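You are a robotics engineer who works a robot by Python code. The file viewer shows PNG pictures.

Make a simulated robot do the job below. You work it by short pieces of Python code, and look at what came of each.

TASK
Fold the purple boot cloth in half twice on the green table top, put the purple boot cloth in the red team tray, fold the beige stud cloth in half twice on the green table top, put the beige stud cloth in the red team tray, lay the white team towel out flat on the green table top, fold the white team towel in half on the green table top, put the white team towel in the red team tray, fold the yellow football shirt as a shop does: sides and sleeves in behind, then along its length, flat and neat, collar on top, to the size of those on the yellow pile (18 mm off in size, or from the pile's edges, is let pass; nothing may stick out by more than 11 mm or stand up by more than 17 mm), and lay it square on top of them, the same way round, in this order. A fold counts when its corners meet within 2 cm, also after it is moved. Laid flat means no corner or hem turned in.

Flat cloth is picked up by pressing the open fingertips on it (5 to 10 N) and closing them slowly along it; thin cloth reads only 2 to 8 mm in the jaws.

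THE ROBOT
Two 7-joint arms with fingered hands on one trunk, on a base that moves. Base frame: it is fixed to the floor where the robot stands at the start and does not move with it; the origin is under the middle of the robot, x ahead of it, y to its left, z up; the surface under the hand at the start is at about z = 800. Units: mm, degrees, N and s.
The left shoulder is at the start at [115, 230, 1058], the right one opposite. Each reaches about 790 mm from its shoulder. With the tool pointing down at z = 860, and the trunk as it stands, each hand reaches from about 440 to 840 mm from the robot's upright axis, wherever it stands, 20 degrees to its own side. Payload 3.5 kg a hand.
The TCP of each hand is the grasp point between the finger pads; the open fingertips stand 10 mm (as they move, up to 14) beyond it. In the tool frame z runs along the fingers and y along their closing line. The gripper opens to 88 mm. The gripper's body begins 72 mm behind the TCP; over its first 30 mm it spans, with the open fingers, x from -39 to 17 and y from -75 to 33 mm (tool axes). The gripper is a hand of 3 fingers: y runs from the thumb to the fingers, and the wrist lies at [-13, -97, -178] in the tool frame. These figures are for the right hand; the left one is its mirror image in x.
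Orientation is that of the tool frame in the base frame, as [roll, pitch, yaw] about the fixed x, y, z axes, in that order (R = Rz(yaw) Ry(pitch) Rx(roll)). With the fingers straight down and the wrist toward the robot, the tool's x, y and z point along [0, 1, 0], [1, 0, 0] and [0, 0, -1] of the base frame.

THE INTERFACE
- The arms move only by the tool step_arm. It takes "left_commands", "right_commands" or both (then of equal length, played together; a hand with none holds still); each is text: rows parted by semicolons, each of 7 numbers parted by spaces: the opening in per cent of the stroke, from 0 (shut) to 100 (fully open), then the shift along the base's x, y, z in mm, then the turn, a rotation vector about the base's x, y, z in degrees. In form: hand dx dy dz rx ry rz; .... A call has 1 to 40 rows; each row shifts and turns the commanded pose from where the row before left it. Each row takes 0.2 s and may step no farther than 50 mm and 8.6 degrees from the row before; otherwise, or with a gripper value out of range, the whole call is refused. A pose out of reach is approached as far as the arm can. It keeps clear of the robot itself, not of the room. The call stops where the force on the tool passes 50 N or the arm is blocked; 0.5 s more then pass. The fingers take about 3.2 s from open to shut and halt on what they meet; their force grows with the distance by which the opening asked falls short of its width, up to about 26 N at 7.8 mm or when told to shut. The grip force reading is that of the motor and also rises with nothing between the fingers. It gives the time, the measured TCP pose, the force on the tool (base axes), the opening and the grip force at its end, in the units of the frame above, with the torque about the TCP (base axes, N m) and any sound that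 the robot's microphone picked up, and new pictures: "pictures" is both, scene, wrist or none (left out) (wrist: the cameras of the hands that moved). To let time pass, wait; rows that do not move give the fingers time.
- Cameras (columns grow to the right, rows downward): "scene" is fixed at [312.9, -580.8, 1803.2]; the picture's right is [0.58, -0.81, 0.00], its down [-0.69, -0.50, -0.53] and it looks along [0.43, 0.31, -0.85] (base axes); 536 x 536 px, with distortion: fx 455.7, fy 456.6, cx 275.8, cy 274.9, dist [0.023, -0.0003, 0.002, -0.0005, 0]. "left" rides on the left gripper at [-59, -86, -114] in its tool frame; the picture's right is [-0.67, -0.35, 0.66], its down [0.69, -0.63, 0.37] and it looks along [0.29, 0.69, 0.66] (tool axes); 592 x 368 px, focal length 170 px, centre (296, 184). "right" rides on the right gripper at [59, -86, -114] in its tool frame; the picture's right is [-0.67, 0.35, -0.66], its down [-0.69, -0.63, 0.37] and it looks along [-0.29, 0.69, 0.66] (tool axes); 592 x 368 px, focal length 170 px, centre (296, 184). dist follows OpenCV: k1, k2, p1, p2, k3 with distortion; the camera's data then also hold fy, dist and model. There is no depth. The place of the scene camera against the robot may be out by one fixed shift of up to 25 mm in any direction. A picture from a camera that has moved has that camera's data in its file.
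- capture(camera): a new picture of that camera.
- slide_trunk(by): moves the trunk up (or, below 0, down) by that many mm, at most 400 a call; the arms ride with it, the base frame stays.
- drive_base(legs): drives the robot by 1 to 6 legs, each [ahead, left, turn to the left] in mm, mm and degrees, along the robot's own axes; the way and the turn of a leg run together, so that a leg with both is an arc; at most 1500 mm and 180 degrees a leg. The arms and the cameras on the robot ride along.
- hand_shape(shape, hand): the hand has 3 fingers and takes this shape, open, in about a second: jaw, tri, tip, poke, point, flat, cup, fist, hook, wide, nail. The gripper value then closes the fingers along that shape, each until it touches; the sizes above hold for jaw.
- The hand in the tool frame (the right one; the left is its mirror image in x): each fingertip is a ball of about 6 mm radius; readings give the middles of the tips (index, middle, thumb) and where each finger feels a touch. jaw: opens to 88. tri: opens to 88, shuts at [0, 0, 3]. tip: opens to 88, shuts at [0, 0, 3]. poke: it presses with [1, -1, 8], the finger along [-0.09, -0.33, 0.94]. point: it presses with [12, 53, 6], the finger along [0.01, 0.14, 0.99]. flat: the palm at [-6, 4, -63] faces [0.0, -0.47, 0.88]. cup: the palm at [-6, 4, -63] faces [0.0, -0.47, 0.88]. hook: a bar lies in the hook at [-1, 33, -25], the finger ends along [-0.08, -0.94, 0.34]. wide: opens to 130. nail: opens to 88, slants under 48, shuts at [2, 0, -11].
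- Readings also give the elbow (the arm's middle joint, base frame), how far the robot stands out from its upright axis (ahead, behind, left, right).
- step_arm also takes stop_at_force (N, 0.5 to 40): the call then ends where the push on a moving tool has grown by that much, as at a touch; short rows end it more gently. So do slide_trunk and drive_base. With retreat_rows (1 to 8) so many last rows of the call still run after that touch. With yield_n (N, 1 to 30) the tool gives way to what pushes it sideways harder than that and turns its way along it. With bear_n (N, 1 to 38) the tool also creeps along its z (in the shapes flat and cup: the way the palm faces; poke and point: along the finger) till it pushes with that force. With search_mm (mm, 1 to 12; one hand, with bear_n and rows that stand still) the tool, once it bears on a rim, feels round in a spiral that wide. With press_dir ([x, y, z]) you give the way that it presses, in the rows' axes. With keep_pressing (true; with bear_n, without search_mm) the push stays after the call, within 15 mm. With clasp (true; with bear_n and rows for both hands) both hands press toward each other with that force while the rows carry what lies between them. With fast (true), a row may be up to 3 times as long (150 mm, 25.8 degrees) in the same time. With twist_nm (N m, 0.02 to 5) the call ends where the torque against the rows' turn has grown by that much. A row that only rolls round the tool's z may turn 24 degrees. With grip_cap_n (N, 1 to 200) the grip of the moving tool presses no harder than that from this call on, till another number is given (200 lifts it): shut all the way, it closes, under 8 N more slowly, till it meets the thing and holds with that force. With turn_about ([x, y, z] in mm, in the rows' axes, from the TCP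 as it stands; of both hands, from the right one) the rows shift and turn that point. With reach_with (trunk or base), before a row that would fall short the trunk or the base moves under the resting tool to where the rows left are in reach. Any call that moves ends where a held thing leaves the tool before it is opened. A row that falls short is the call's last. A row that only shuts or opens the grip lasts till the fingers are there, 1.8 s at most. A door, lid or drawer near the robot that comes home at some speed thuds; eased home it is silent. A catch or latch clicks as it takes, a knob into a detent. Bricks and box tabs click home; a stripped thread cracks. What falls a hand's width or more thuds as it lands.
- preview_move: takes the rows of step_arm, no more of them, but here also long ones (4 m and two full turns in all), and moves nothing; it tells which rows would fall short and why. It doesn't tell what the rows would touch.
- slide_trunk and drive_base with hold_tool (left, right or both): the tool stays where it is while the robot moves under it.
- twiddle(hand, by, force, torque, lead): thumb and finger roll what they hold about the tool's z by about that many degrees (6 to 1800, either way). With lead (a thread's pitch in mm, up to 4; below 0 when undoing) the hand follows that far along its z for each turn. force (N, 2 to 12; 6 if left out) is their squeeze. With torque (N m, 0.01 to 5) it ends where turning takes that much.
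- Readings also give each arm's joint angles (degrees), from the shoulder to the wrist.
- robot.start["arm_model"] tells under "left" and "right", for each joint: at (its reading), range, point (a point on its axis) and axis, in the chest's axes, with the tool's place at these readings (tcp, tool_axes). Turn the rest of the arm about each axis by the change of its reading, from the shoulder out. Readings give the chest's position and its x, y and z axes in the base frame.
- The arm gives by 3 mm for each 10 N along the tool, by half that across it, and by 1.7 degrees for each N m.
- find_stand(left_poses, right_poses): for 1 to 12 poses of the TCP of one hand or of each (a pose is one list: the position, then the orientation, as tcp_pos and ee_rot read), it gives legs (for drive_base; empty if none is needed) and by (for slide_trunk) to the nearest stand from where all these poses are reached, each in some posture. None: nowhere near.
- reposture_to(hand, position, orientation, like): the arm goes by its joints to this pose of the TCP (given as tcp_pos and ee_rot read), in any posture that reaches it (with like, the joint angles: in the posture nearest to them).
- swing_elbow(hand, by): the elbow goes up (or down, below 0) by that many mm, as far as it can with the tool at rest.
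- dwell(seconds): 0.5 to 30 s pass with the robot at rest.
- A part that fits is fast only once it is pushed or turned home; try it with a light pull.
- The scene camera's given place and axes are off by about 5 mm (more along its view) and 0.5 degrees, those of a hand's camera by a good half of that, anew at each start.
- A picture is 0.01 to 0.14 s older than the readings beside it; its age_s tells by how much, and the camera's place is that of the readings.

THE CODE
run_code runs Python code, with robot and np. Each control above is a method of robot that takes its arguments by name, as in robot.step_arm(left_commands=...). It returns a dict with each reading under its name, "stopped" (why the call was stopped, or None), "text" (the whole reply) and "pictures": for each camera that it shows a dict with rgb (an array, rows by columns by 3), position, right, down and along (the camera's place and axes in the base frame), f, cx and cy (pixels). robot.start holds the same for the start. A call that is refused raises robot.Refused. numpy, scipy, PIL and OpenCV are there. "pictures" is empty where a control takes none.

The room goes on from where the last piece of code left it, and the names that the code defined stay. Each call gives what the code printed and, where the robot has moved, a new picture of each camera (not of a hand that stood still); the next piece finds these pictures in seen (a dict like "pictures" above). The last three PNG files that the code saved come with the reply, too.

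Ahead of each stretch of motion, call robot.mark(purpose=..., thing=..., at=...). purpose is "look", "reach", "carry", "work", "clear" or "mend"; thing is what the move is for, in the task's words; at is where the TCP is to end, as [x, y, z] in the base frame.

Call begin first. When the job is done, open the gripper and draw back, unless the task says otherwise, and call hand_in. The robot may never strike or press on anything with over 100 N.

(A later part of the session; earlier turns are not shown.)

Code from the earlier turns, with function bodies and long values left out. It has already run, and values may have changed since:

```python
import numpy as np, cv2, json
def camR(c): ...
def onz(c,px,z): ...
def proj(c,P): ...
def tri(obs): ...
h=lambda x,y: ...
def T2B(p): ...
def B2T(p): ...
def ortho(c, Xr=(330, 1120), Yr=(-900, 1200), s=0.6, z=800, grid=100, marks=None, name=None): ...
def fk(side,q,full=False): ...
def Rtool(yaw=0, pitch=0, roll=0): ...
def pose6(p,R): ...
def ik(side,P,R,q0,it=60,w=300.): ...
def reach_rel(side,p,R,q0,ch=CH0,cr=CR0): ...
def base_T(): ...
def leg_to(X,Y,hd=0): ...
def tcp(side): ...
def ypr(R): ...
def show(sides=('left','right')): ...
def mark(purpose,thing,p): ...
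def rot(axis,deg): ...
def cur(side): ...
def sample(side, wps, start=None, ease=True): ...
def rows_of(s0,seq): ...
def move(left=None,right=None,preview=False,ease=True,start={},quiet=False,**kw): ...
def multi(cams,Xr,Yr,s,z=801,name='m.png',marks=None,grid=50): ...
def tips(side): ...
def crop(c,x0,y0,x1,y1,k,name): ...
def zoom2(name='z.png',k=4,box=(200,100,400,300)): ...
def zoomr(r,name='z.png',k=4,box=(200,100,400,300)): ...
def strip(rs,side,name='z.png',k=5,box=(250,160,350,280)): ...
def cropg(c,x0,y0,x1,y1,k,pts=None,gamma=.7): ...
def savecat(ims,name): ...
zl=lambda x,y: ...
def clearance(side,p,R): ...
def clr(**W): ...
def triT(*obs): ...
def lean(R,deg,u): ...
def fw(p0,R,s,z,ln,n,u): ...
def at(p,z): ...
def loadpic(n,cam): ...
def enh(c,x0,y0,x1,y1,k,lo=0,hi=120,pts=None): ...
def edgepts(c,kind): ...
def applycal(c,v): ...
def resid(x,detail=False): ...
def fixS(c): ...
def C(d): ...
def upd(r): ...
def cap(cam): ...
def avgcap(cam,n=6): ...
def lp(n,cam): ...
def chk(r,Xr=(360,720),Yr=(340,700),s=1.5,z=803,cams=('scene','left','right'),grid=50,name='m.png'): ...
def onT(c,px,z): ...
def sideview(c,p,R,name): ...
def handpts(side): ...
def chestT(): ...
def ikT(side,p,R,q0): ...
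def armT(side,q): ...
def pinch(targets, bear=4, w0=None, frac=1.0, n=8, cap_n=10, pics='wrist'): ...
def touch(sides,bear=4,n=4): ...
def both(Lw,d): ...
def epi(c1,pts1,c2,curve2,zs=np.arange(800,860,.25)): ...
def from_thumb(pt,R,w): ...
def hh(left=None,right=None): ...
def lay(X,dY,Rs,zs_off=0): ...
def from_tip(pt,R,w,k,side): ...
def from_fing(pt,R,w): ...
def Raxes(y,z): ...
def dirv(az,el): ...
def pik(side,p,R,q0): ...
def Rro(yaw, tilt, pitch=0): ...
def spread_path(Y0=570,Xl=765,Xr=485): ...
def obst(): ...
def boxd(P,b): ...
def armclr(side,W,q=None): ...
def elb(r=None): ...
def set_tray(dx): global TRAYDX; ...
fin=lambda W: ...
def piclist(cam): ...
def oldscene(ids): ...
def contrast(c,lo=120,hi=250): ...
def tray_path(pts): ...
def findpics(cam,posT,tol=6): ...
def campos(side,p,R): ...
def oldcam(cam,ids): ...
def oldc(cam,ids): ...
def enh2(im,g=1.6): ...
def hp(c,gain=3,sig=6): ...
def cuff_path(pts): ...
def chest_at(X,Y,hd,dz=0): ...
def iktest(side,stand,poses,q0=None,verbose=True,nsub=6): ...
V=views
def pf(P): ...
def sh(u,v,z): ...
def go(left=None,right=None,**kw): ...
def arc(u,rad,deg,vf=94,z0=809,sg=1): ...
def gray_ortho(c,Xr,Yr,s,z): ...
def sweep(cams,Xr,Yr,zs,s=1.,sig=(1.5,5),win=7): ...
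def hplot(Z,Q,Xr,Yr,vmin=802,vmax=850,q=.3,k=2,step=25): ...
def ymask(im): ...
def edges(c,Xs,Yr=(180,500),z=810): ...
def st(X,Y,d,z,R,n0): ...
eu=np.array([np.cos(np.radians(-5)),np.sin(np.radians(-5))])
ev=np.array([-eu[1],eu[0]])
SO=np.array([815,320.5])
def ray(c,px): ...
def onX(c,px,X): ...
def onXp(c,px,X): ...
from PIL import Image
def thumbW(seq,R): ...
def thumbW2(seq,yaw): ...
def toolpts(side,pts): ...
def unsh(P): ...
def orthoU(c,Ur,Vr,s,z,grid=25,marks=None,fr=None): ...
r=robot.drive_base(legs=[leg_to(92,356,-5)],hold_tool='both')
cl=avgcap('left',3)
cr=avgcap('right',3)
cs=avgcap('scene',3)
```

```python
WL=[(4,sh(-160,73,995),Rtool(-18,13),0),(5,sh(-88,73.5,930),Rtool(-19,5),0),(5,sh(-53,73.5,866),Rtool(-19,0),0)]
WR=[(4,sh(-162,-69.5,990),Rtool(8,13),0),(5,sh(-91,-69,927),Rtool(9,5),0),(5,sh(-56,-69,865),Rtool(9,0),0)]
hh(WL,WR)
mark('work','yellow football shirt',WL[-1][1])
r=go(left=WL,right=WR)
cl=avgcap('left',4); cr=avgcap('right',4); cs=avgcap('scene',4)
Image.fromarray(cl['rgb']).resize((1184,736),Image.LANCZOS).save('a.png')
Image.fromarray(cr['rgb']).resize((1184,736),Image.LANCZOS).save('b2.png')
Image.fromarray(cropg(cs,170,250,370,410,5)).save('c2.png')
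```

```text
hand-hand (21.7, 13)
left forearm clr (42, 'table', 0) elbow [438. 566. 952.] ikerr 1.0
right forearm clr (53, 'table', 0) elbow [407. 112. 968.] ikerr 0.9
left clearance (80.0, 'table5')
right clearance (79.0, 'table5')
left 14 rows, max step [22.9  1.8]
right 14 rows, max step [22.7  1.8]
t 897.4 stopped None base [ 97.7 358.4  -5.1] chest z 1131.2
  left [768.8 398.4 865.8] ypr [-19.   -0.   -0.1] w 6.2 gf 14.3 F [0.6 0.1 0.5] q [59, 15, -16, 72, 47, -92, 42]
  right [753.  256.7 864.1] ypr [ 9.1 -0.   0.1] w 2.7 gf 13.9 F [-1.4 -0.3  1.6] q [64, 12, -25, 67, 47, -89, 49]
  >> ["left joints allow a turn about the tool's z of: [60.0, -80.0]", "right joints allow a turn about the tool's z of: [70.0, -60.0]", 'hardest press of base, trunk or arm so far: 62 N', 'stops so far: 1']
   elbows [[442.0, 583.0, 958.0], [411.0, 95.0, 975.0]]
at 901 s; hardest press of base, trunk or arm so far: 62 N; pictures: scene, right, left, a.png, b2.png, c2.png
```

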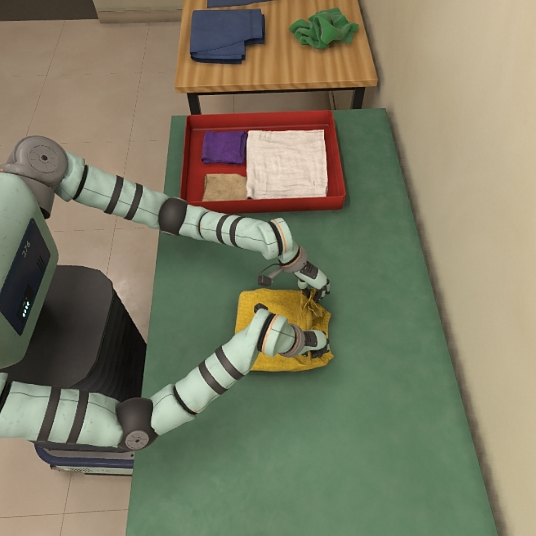

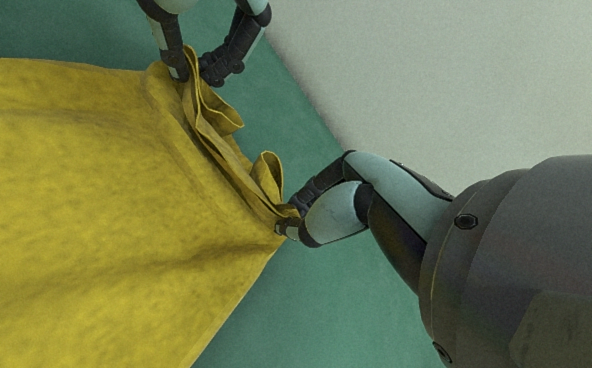

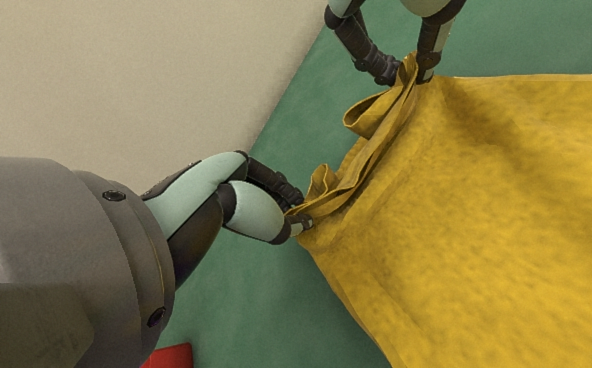

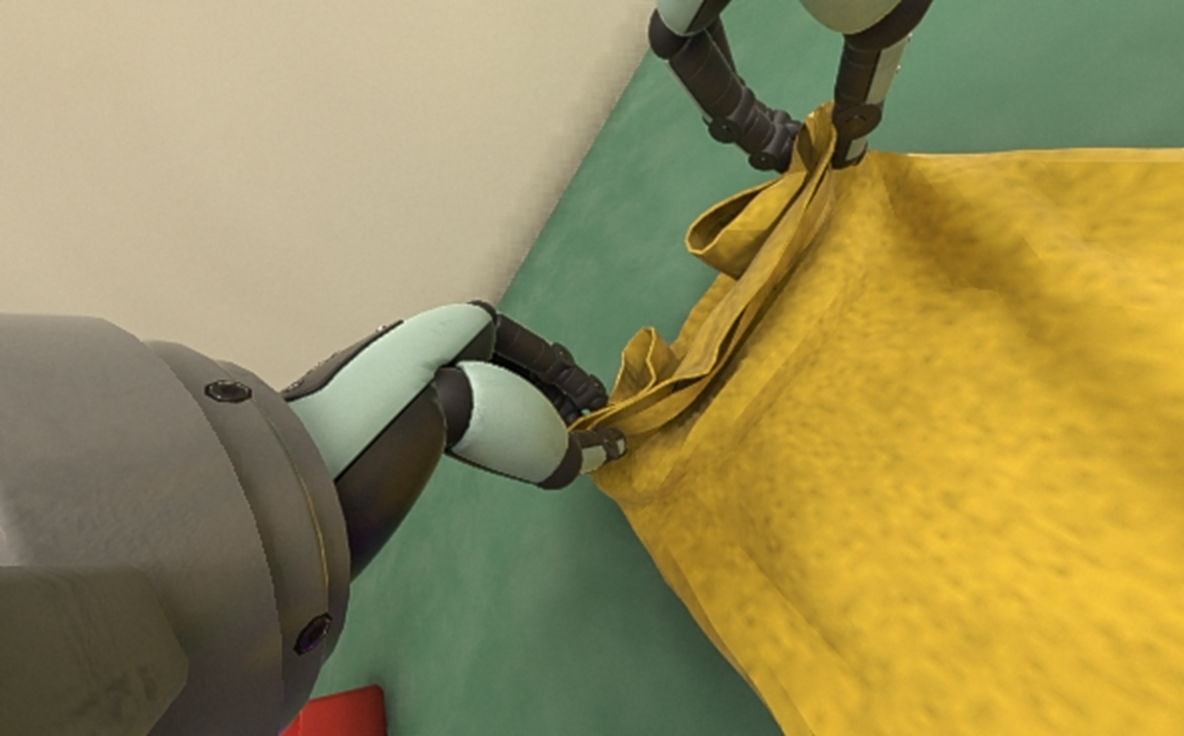

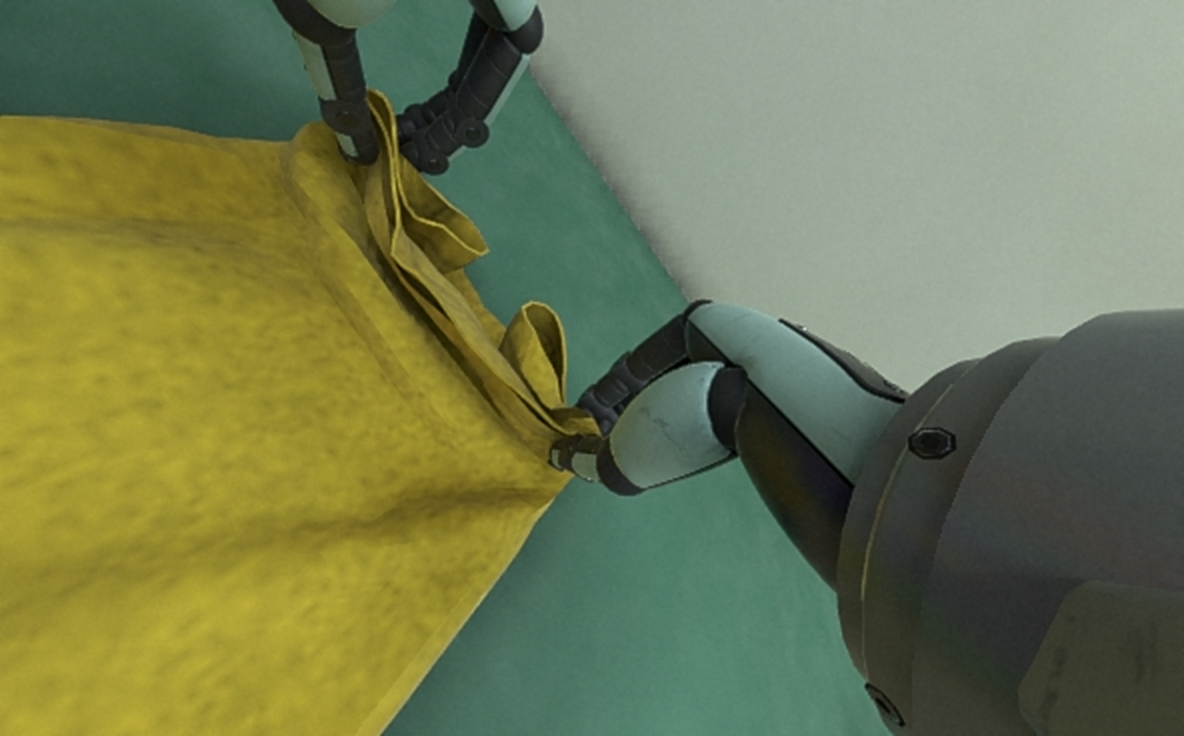

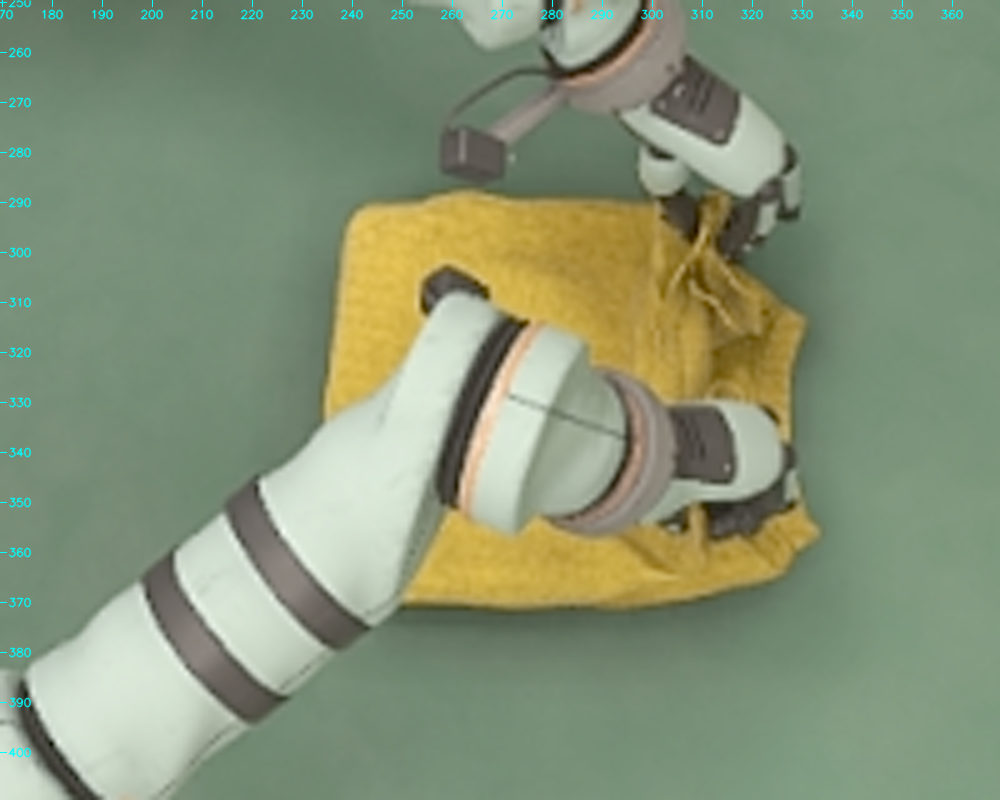

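```python
V['prelay']=(cl,cr,cs)
ims=[orthoU(c,(-280,40),(-140,140),2,z) for c,z in ((cs,820),(cl,820),(cr,820))]
savecat(ims,'a.png')
Z,Q=sweep([cl,cr],(560,830),(220,450),np.arange(800,875,1.5))
Image.fromarray(hplot(Z,Q,(560,830),(220,450),vmax=870,k=3,step=20)).save('b2.png')
ims=[orthoU(c,(-120,40),(-140,140),3,z) for c,z in ((cs,807),)]
savecat(ims,'c2.png')
```

```text
at 901 s; hardest press of base, trunk or arm so far: 62 N; pictures: a.png, b2.png, c2.png
```

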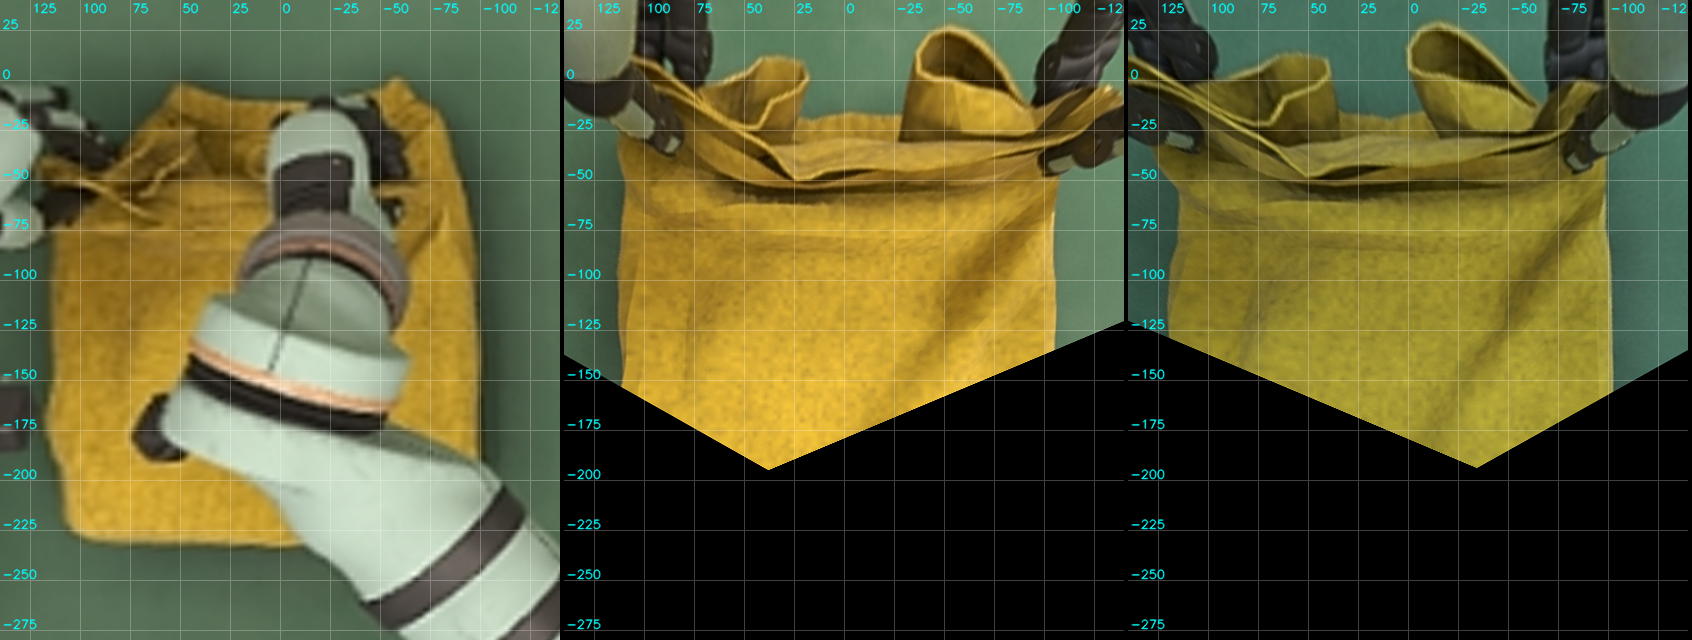

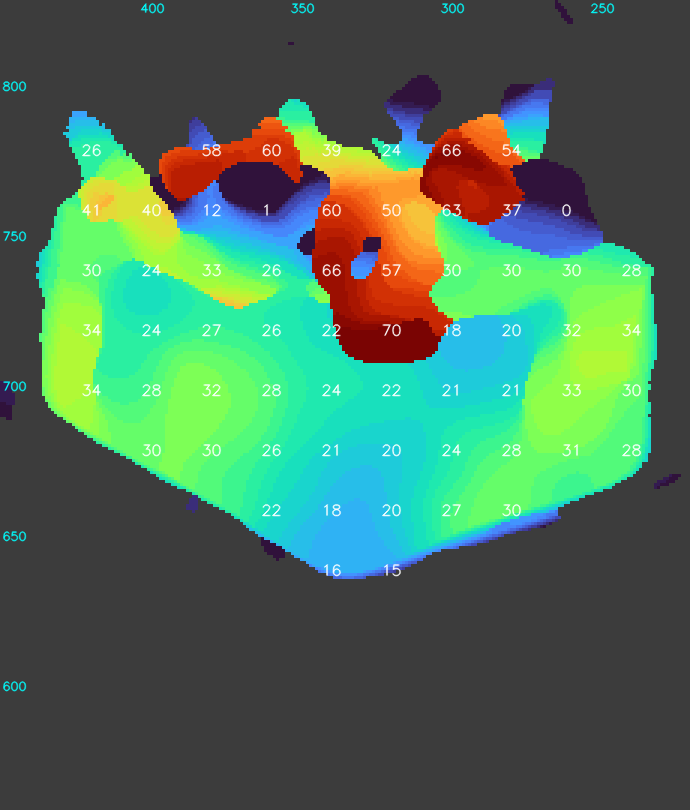

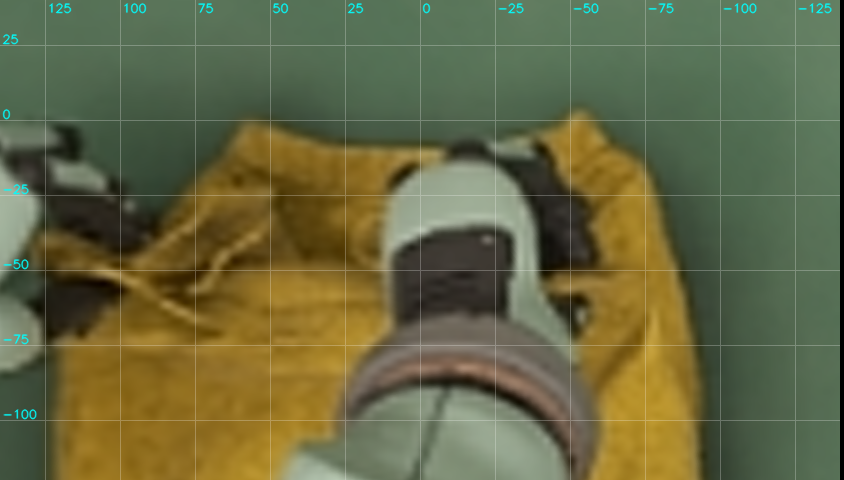

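```python
def orthoV(c,u,Vr,Zr,s=2,grid=25):
    c=fixS(c); H=int((Zr[1]-Zr[0])*s);W=int((Vr[1]-Vr[0])*s)
    Zz=Zr[1]-(np.arange(H)+.5)/s;Vv=Vr[1]-(np.arange(W)+.5)/s
    ZZ,VV=np.meshgrid(Zz,Vv,indexing='ij')
    P=SO+u*eu+VV.ravel()[:,None]*ev
    uv=proj(c,T2B(np.c_[P,ZZ.ravel()])).astype(np.float32).reshape(H,W,2)
    im=cv2.remap(np.ascontiguousarray(c['rgb']),uv[...,0],uv[...,1],cv2.INTER_CUBIC); ov=im.copy()
    zs=range(int(np.ceil(Zr[0]/grid))*grid,Zr[1],grid); vs=range(int(np.ceil(Vr[0]/grid))*grid,Vr[1],grid)
    for x in zs: r_=int((Zr[1]-x)*s);cv2.line(ov,(0,r_),(W,r_),(255,255,255),1)
    for y in vs: q=int((Vr[1]-y)*s);cv2.line(ov,(q,0),(q,H),(255,255,255),1)
    im=cv2.addWeighted(im,.75,ov,.25,0)
    for x in zs: cv2.putText(im,str(x),(2,int((Zr[1]-x)*s)-2),0,.4,(0,255,255),1,cv2.LINE_AA)
    for y in vs: cv2.putText(im,str(y),(int((Vr[1]-y)*s)+2,12),0,.4,(0,255,255),1,cv2.LINE_AA)
    return im
a,b,c_=V['apex']
savecat([orthoV(a,-240,(-140,140),(790,1050),2.5),orthoV(b,-240,(-140,140),(790,1050),2.5)],'a.png')
print([ (unsh(B2T(np.array(x['position']))),B2T(np.array(x['position']))[2].round()) for x in (a,b,cl,cr)])
savecat([orthoU(c,(-200,30),(-140,140),2.5,830) for c in (cl,cr)],'b2.png')
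```

```text
[((-360.5, 42.2), np.float64(1094.0)), ((-358.4, -40.3), np.float64(1092.0)), ((-150.8, 37.6), np.float64(978.0)), ((-150.7, -34.6), np.float64(978.0))]
at 901 s; hardest press of base, trunk or arm so far: 62 N; pictures: a.png, b2.png
```

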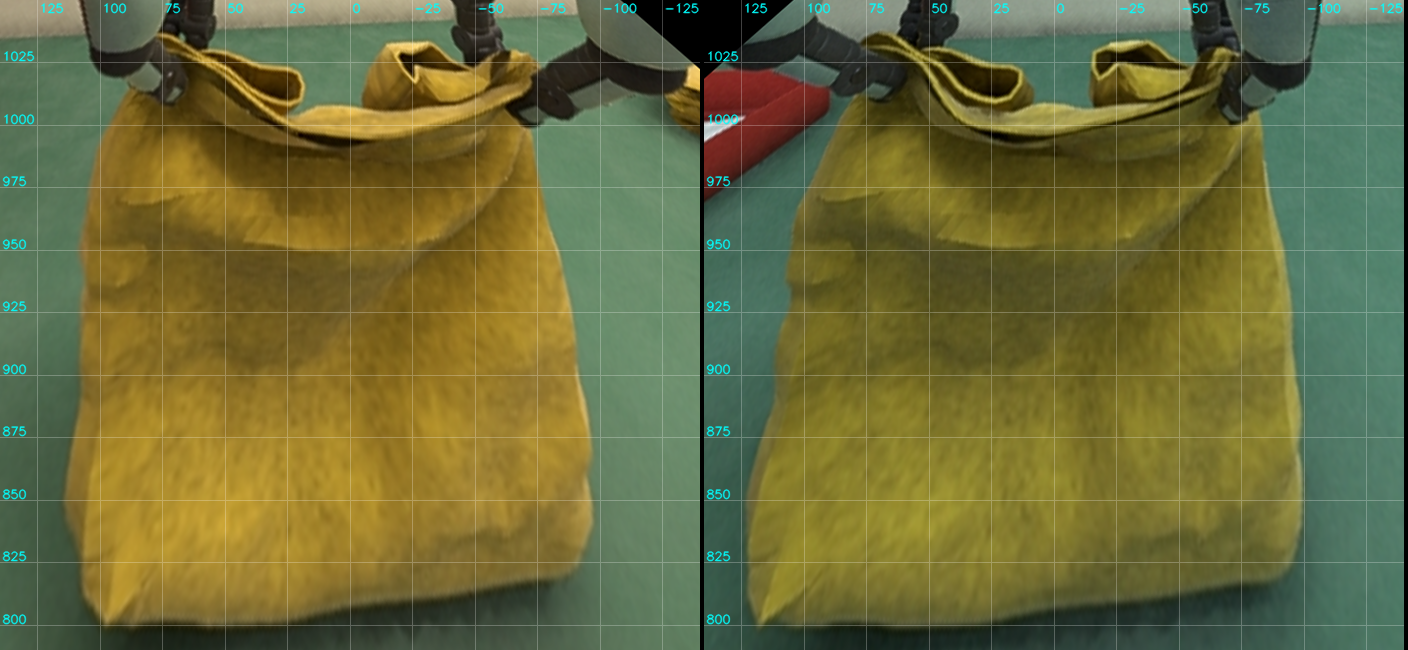

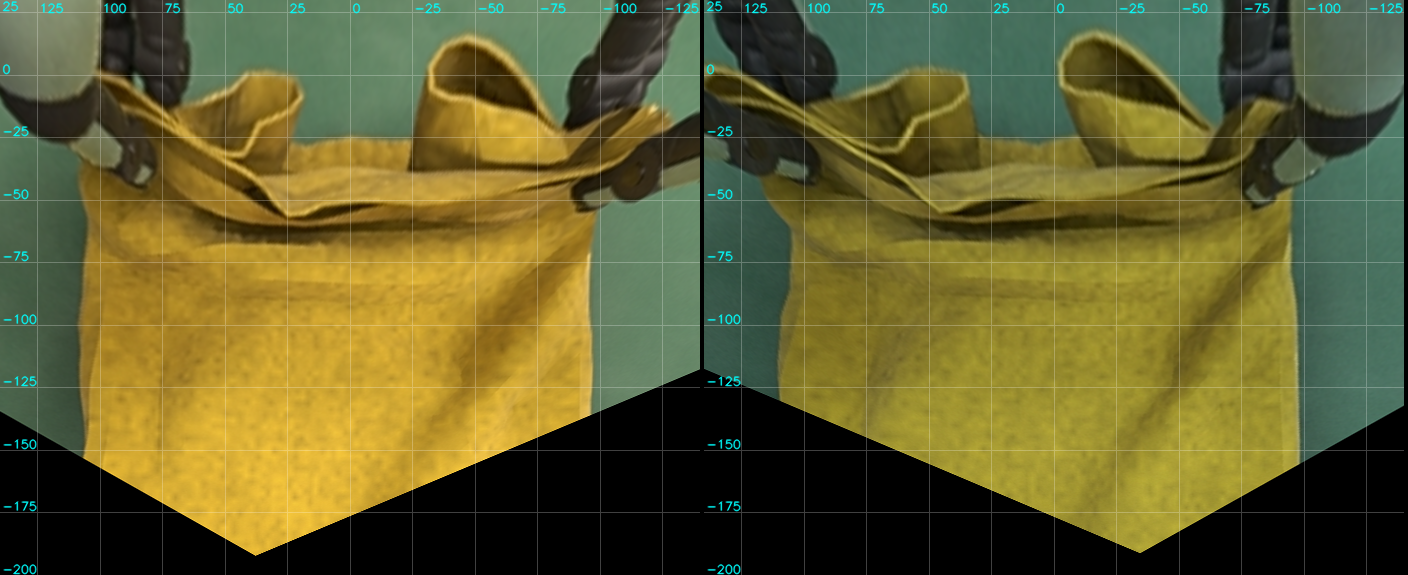

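```python
def layW(v,yaw,du):
    R1,R2,R3=Rtool(yaw,-10),Rtool(yaw,-7),Rtool(yaw,-5)
    p1=sh(-43+du,v,833); th=p1+R1@np.array([0,-9,2.8])
    y=R1[:,1].copy(); y[2]=0; y/=np.linalg.norm(y)
    return [(5,p1,R1,0),(5,from_thumb(th+[0,0,1],R2,30),R2,(6,30)),(4,from_thumb(th-6*y+[0,0,11],R3,50),R3,(30,50))]
WL=layW(73,-19,0); WR=layW(-68,9,-2)
hh(WL,WR)
mark('work','yellow football shirt',WL[-1][1])
r=go(left=WL,right=WR)
cl=avgcap('left',4); cr=avgcap('right',4); cs=avgcap('scene',4)
savecat([orthoU(c,(-200,40),(-140,140),2.5,820) for c in (cl,cr)],'a.png')
Image.fromarray(cropg(cs,170,250,370,410,5)).save('c2.png')
print([unsh(t)+(t[2].round(),) for s in ('left','right') for t in tips(s)])
```

```text
hand-hand (7.1, 11)
left forearm clr (114, 'table', 0) elbow [466. 557. 994.] ikerr 1.0
right forearm clr (131, 'table', 0) elbow [ 435.  128. 1017.] ikerr 1.0
left clearance (40.7, 'table5')
right clearance (40.7, 'table5')
left 14 rows, max step [10.  2.]
right 14 rows, max step [9.6 2. ]
t 904.4 stopped None base [ 97.7 358.4  -5.1] chest z 1131.1
  left [793.3 391.9 843.3] ypr [-19.   -5.1   0.1] w 48.4 gf 0.1 F [-0.6  0.6  0.5] q [67, 12, -17, 53, 47, -85, 36]
  right [780.7 259.1 843.4] ypr [ 9.1 -5.2 -0.2] w 49.5 gf 0.1 F [ 0.5 -0.3  1. ] q [73, 9, -25, 44, 48, -80, 40]
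  >> ["left joints allow a turn about the tool's z of: [40.0, -50.0]", "right joints allow a turn about the tool's z of: [40.0, -30.0]", 'hardest press of base, trunk or arm so far: 62 N', 'stops so far: 1']
   elbows [[462.0, 559.0, 992.0], [433.0, 127.0, 1016.0]]
[(1.1, 57.1, np.float64(837.0)), (3.4, 70.3, np.float64(838.0)), (-57.7, 76.1, np.float64(843.0)), (-0.3, -51.5, np.float64(837.0)), (3.5, -66.1, np.float64(837.0)), (-59.7, -72.4, np.float64(842.0))]
at 904 s; hardest press of base, trunk or arm so far: 62 N; pictures: scene, right, left, a.png, c2.png
```

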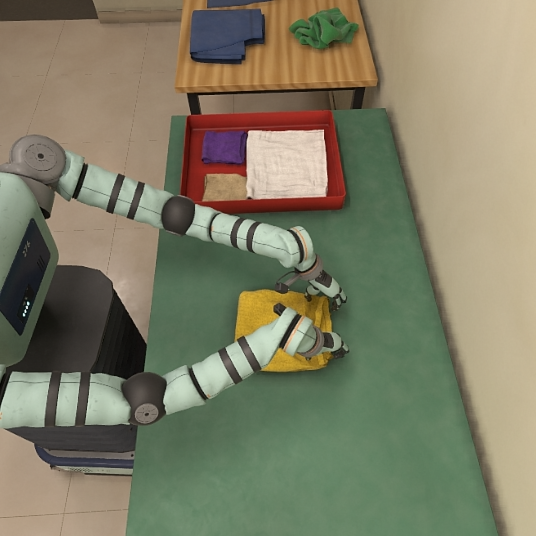

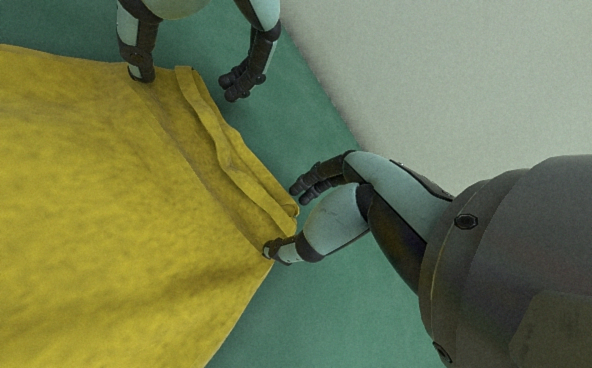

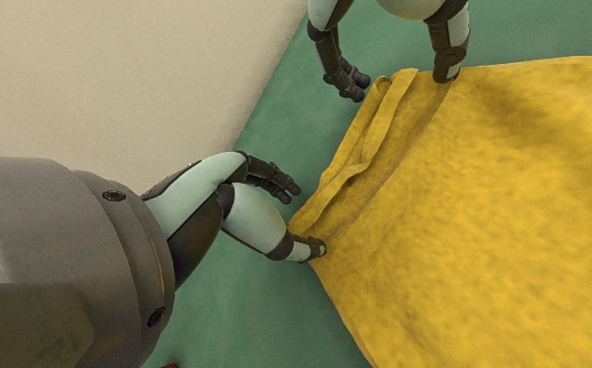

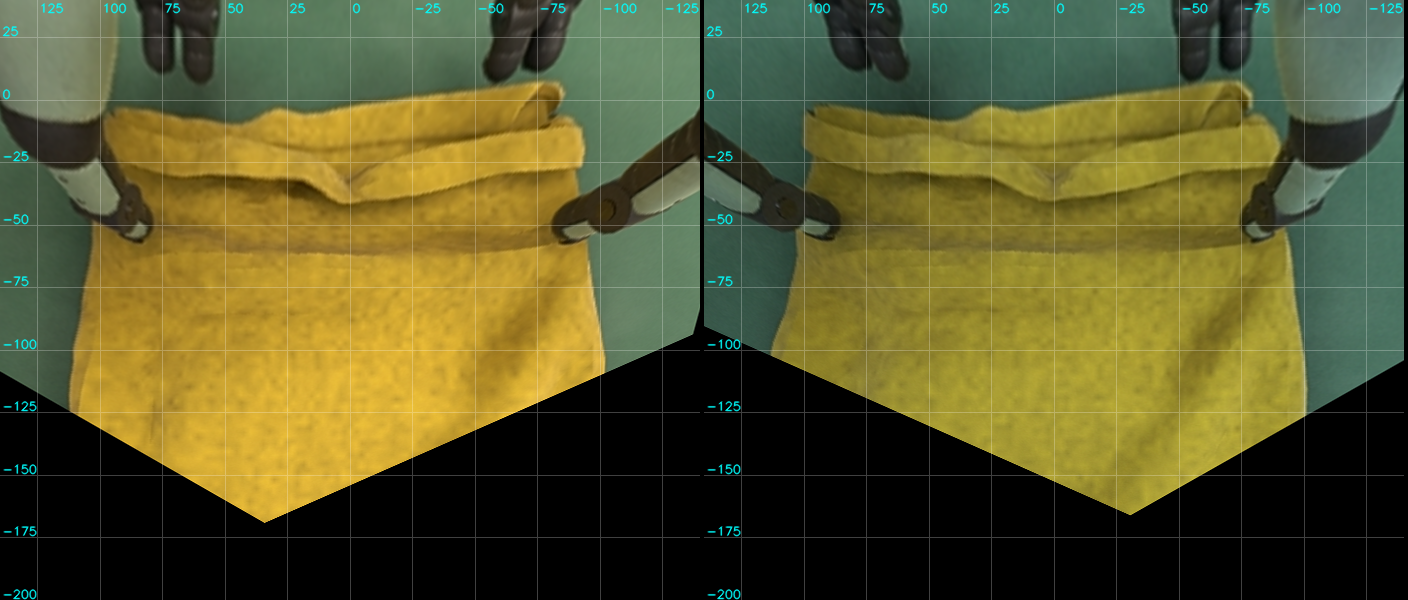

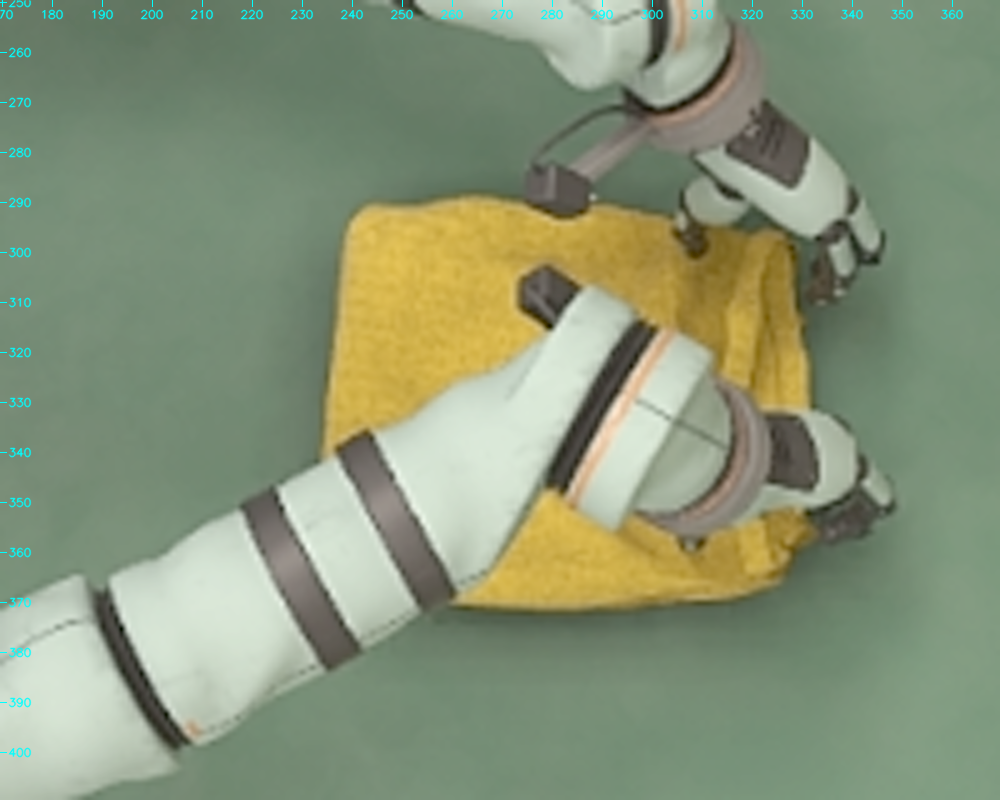

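```python
V['laid']=(cl,cr,cs)
cl=avgcap('left',8); cr=avgcap('right',8)
Z,Q=sweep([cl,cr],(660,840),(220,450),np.arange(800,865,1.),s=2,sig=(1.2,5),win=6)
Image.fromarray(hplot(Z,Q,(660,840),(220,450),vmax=860,k=4,step=12)).save('b2.png')
savecat([orthoU(c,(-100,20),(-110,110),3.5,836,grid=20) for c in (cl,cr)],'a.png')
savecat([cropg(cl,280,55,460,270,4),cropg(cr,130,55,310,270,4)],'c2.png')
```

```text
at 904 s; hardest press of base, trunk or arm so far: 62 N; pictures: b2.png, a.png, c2.png
```

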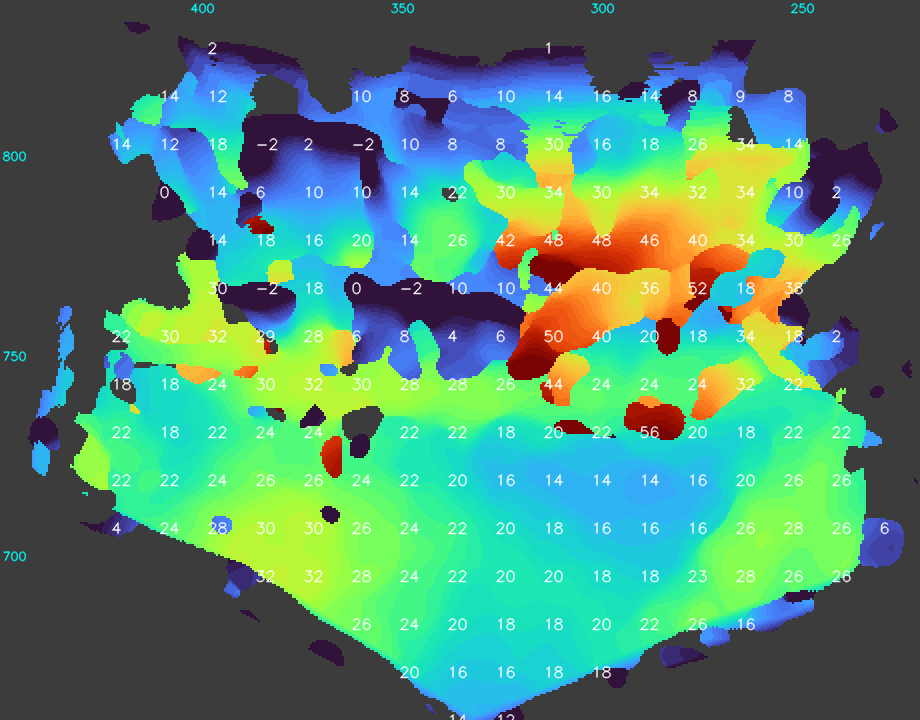

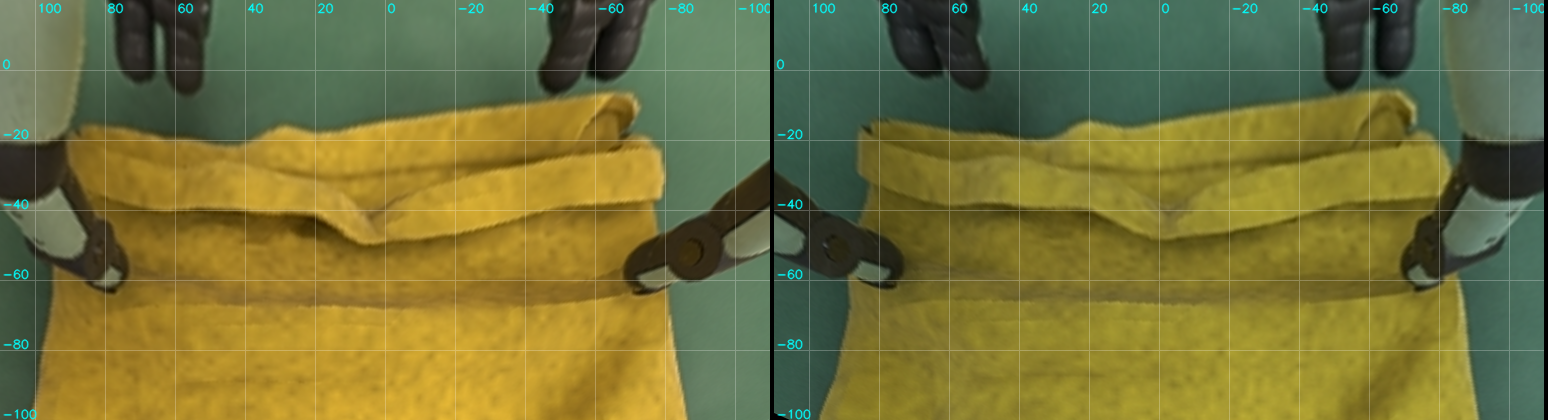

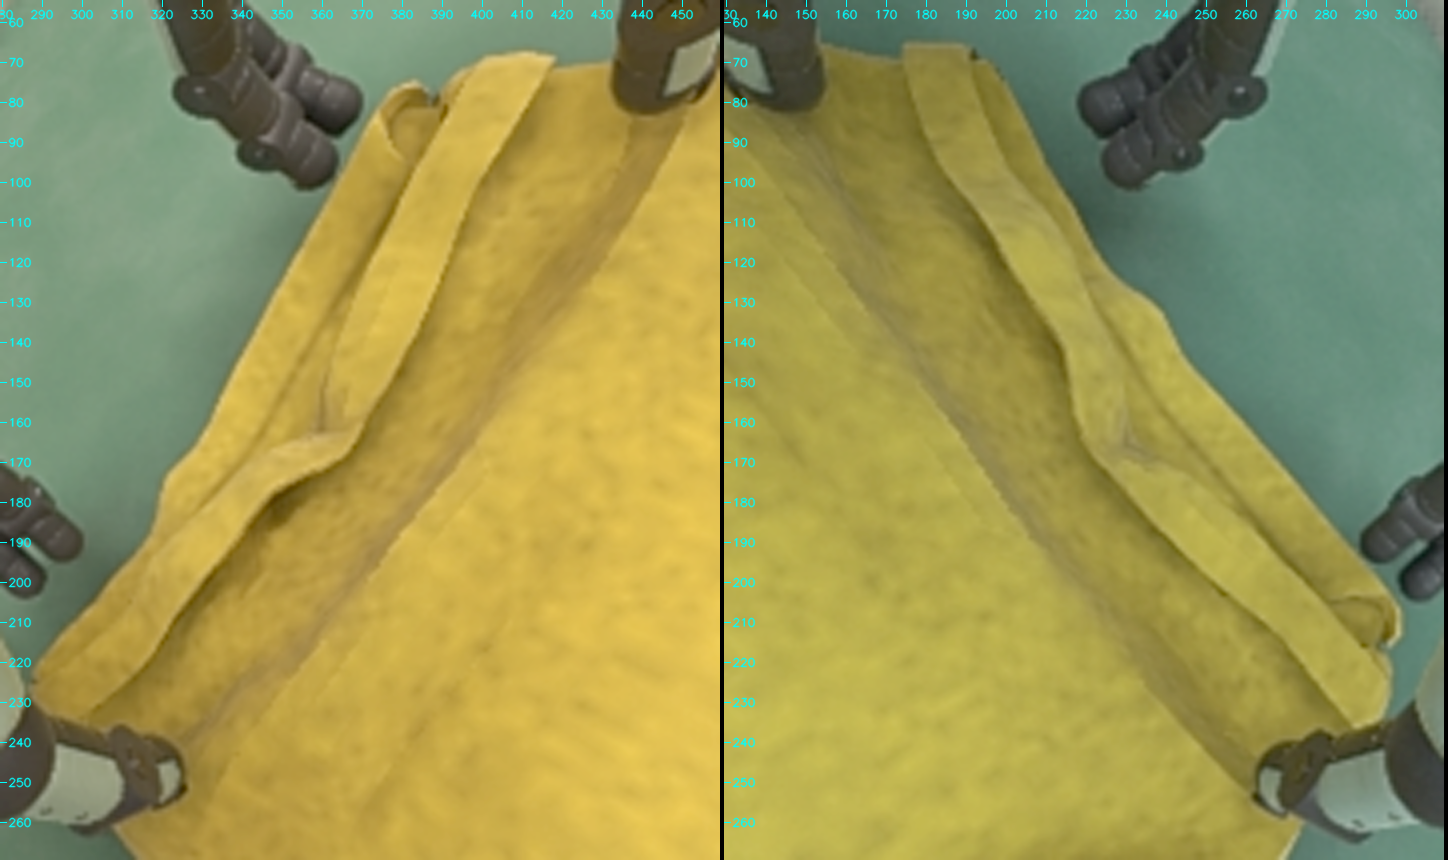

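```python
def fixW(v,yaw,u0,drag):
    R=Rtool(yaw,0); y=R[:,1]
    p1=sh(u0,v,852); p2=sh(u0,v,822.5); p3=sh(u0-drag,v,822.5)
    p4=p3+y*22
    return [(8,p1,R,(49,8)),(4,p2,R,8),(4,p3,R,8),(9,p4,R,(8,52)),(3,p4+[0,0,16]+4*y,R,52)]
WL=fixW(71,-19,-49,14); WR=fixW(-67,9,-47,13)
hh(WL,WR)
mark('mend','yellow football shirt',WL[-1][1])
r=go(left=WL,right=WR)
cl=avgcap('left',6); cr=avgcap('right',6); cs=avgcap('scene',4)
savecat([orthoU(c,(-140,20),(-120,120),3.2,828,grid=20) for c in (cl,cr)],'a.png')
Image.fromarray(cropg(cs,170,250,370,410,5)).save('c2.png')
print([unsh(t)+(t[2].round(),) for s in ('left','right') for t in tips(s)])
```

```text
hand-hand (4.6, 27)
left forearm clr (90, 'table', 15) elbow [450. 572. 965.] ikerr 0.5
right forearm clr (112, 'table', 15) elbow [422. 114. 990.] ikerr 0.6
left clearance (36.5, 'table5')
right clearance (36.5, 'table5')
left 28 rows, max step [10.1  0.6]
right 28 rows, max step [10.1  0.7]
t 910.9 stopped None base [ 97.7 358.4  -5.1] chest z 1131.1
  left [782.5 387.9 839.3] ypr [-18.9  -0.    0.2] w 51.9 gf 0.0 F [ 0.3 -0.9  1.1] q [60, 13, -18, 63, 44, -84, 38]
  right [774.7 263.5 839.6] ypr [ 9.1  0.1 -0.1] w 51.1 gf 0.1 F [ 0.3 -1.4  1.8] q [67, 10, -26, 55, 44, -78, 44]
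  >> ["left joints allow a turn about the tool's z of: [50.0, -70.0]", "right joints allow a turn about the tool's z of: [50.0, -50.0]", 'hardest press of base, trunk or arm so far: 62 N', 'stops so far: 1']
   elbows [[447.0, 571.0, 964.0], [419.0, 113.0, 987.0]]
[(-8.3, 51.2, np.float64(836.0)), (-5.2, 65.2, np.float64(836.0)), (-70.5, 72.4, np.float64(837.0)), (-5.1, -47.5, np.float64(836.0)), (-2.3, -62.7, np.float64(836.0)), (-67.4, -68.1, np.float64(836.0))]
at 911 s; hardest press of base, trunk or arm so far: 62 N; pictures: scene, right, left, a.png, c2.png
```

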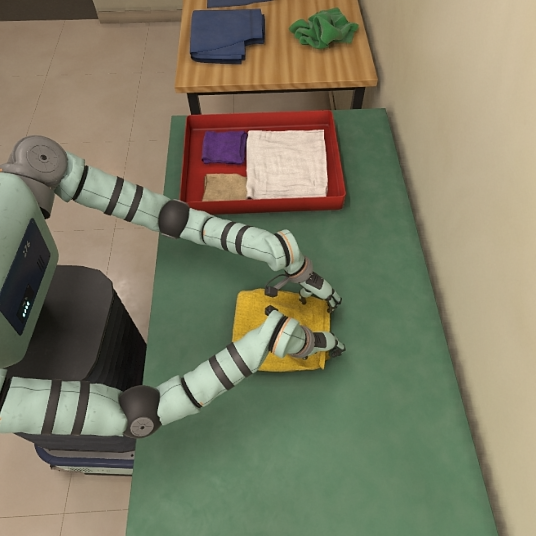

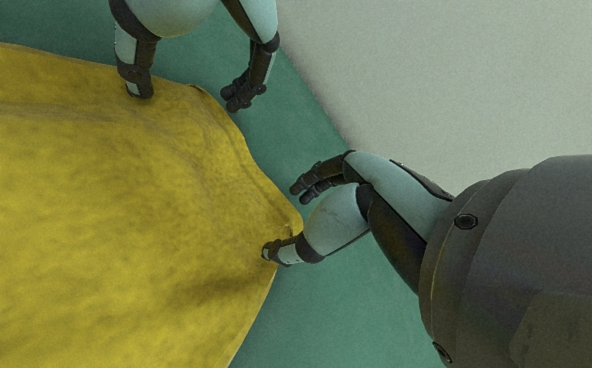

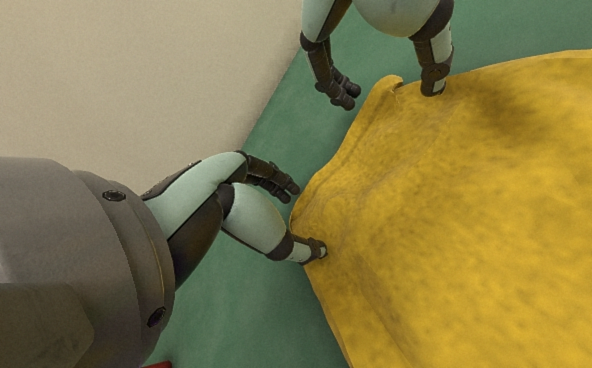

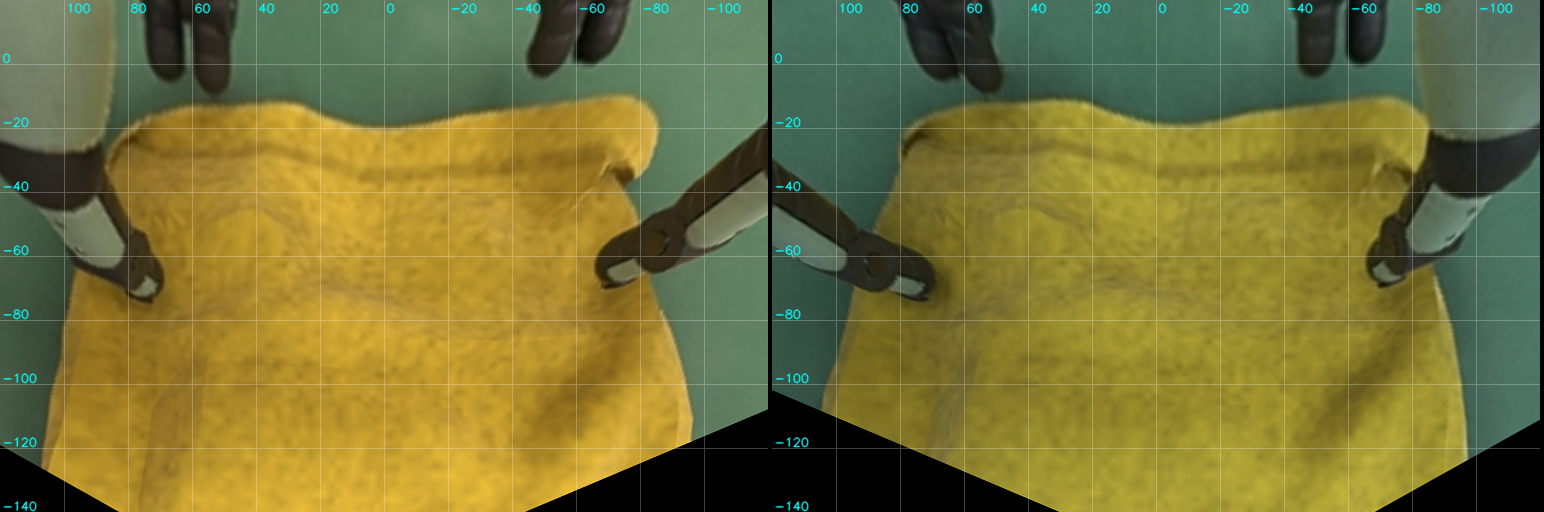

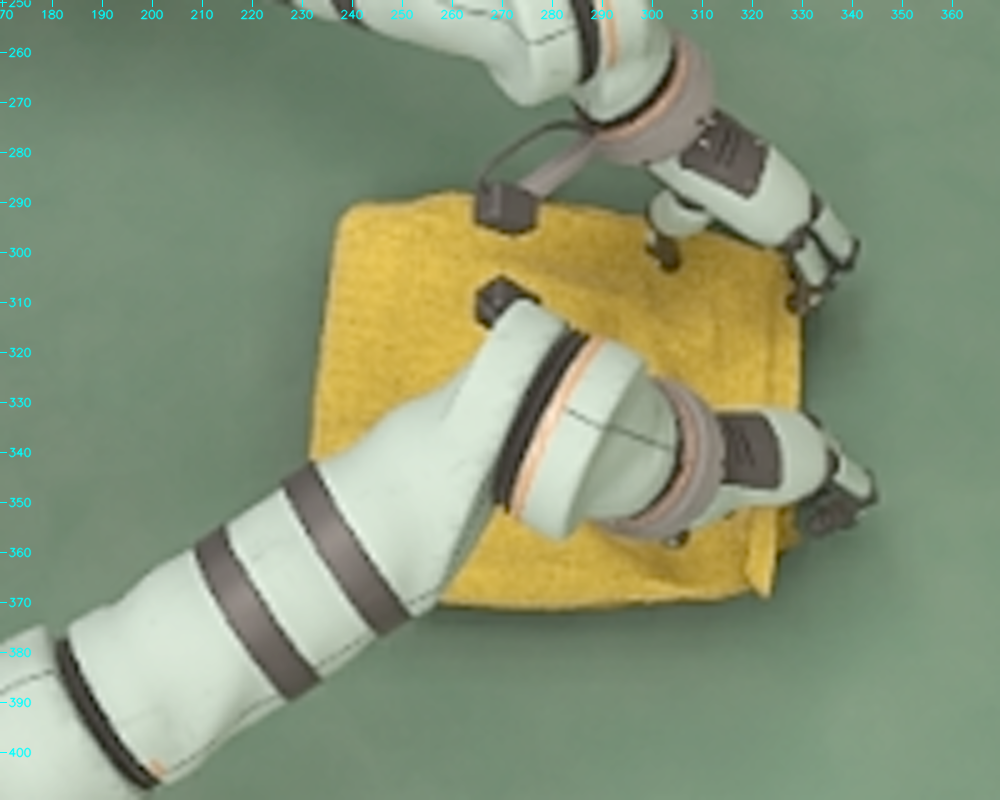

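```python
cs=avgcap('scene',10); V['fix']=(cl,cr,cs)
Z,Q=sweep([cl,cr],(660,840),(220,450),np.arange(802,850,1.),s=2,sig=(1.2,5),win=8)
Image.fromarray(hplot(Z,Q,(660,840),(220,450),vmax=850,k=4,step=12)).save('b2.png')
savecat([orthoU(cs,(-260,30),(-130,130),3,z) for z in (807,825)],'a.png')
savecat([cropg(cl,350,55,450,135,7),cropg(cr,160,60,260,140,7)],'c2.png')
```

```text
at 911 s; hardest press of base, trunk or arm so far: 62 N; pictures: b2.png, a.png, c2.png
```

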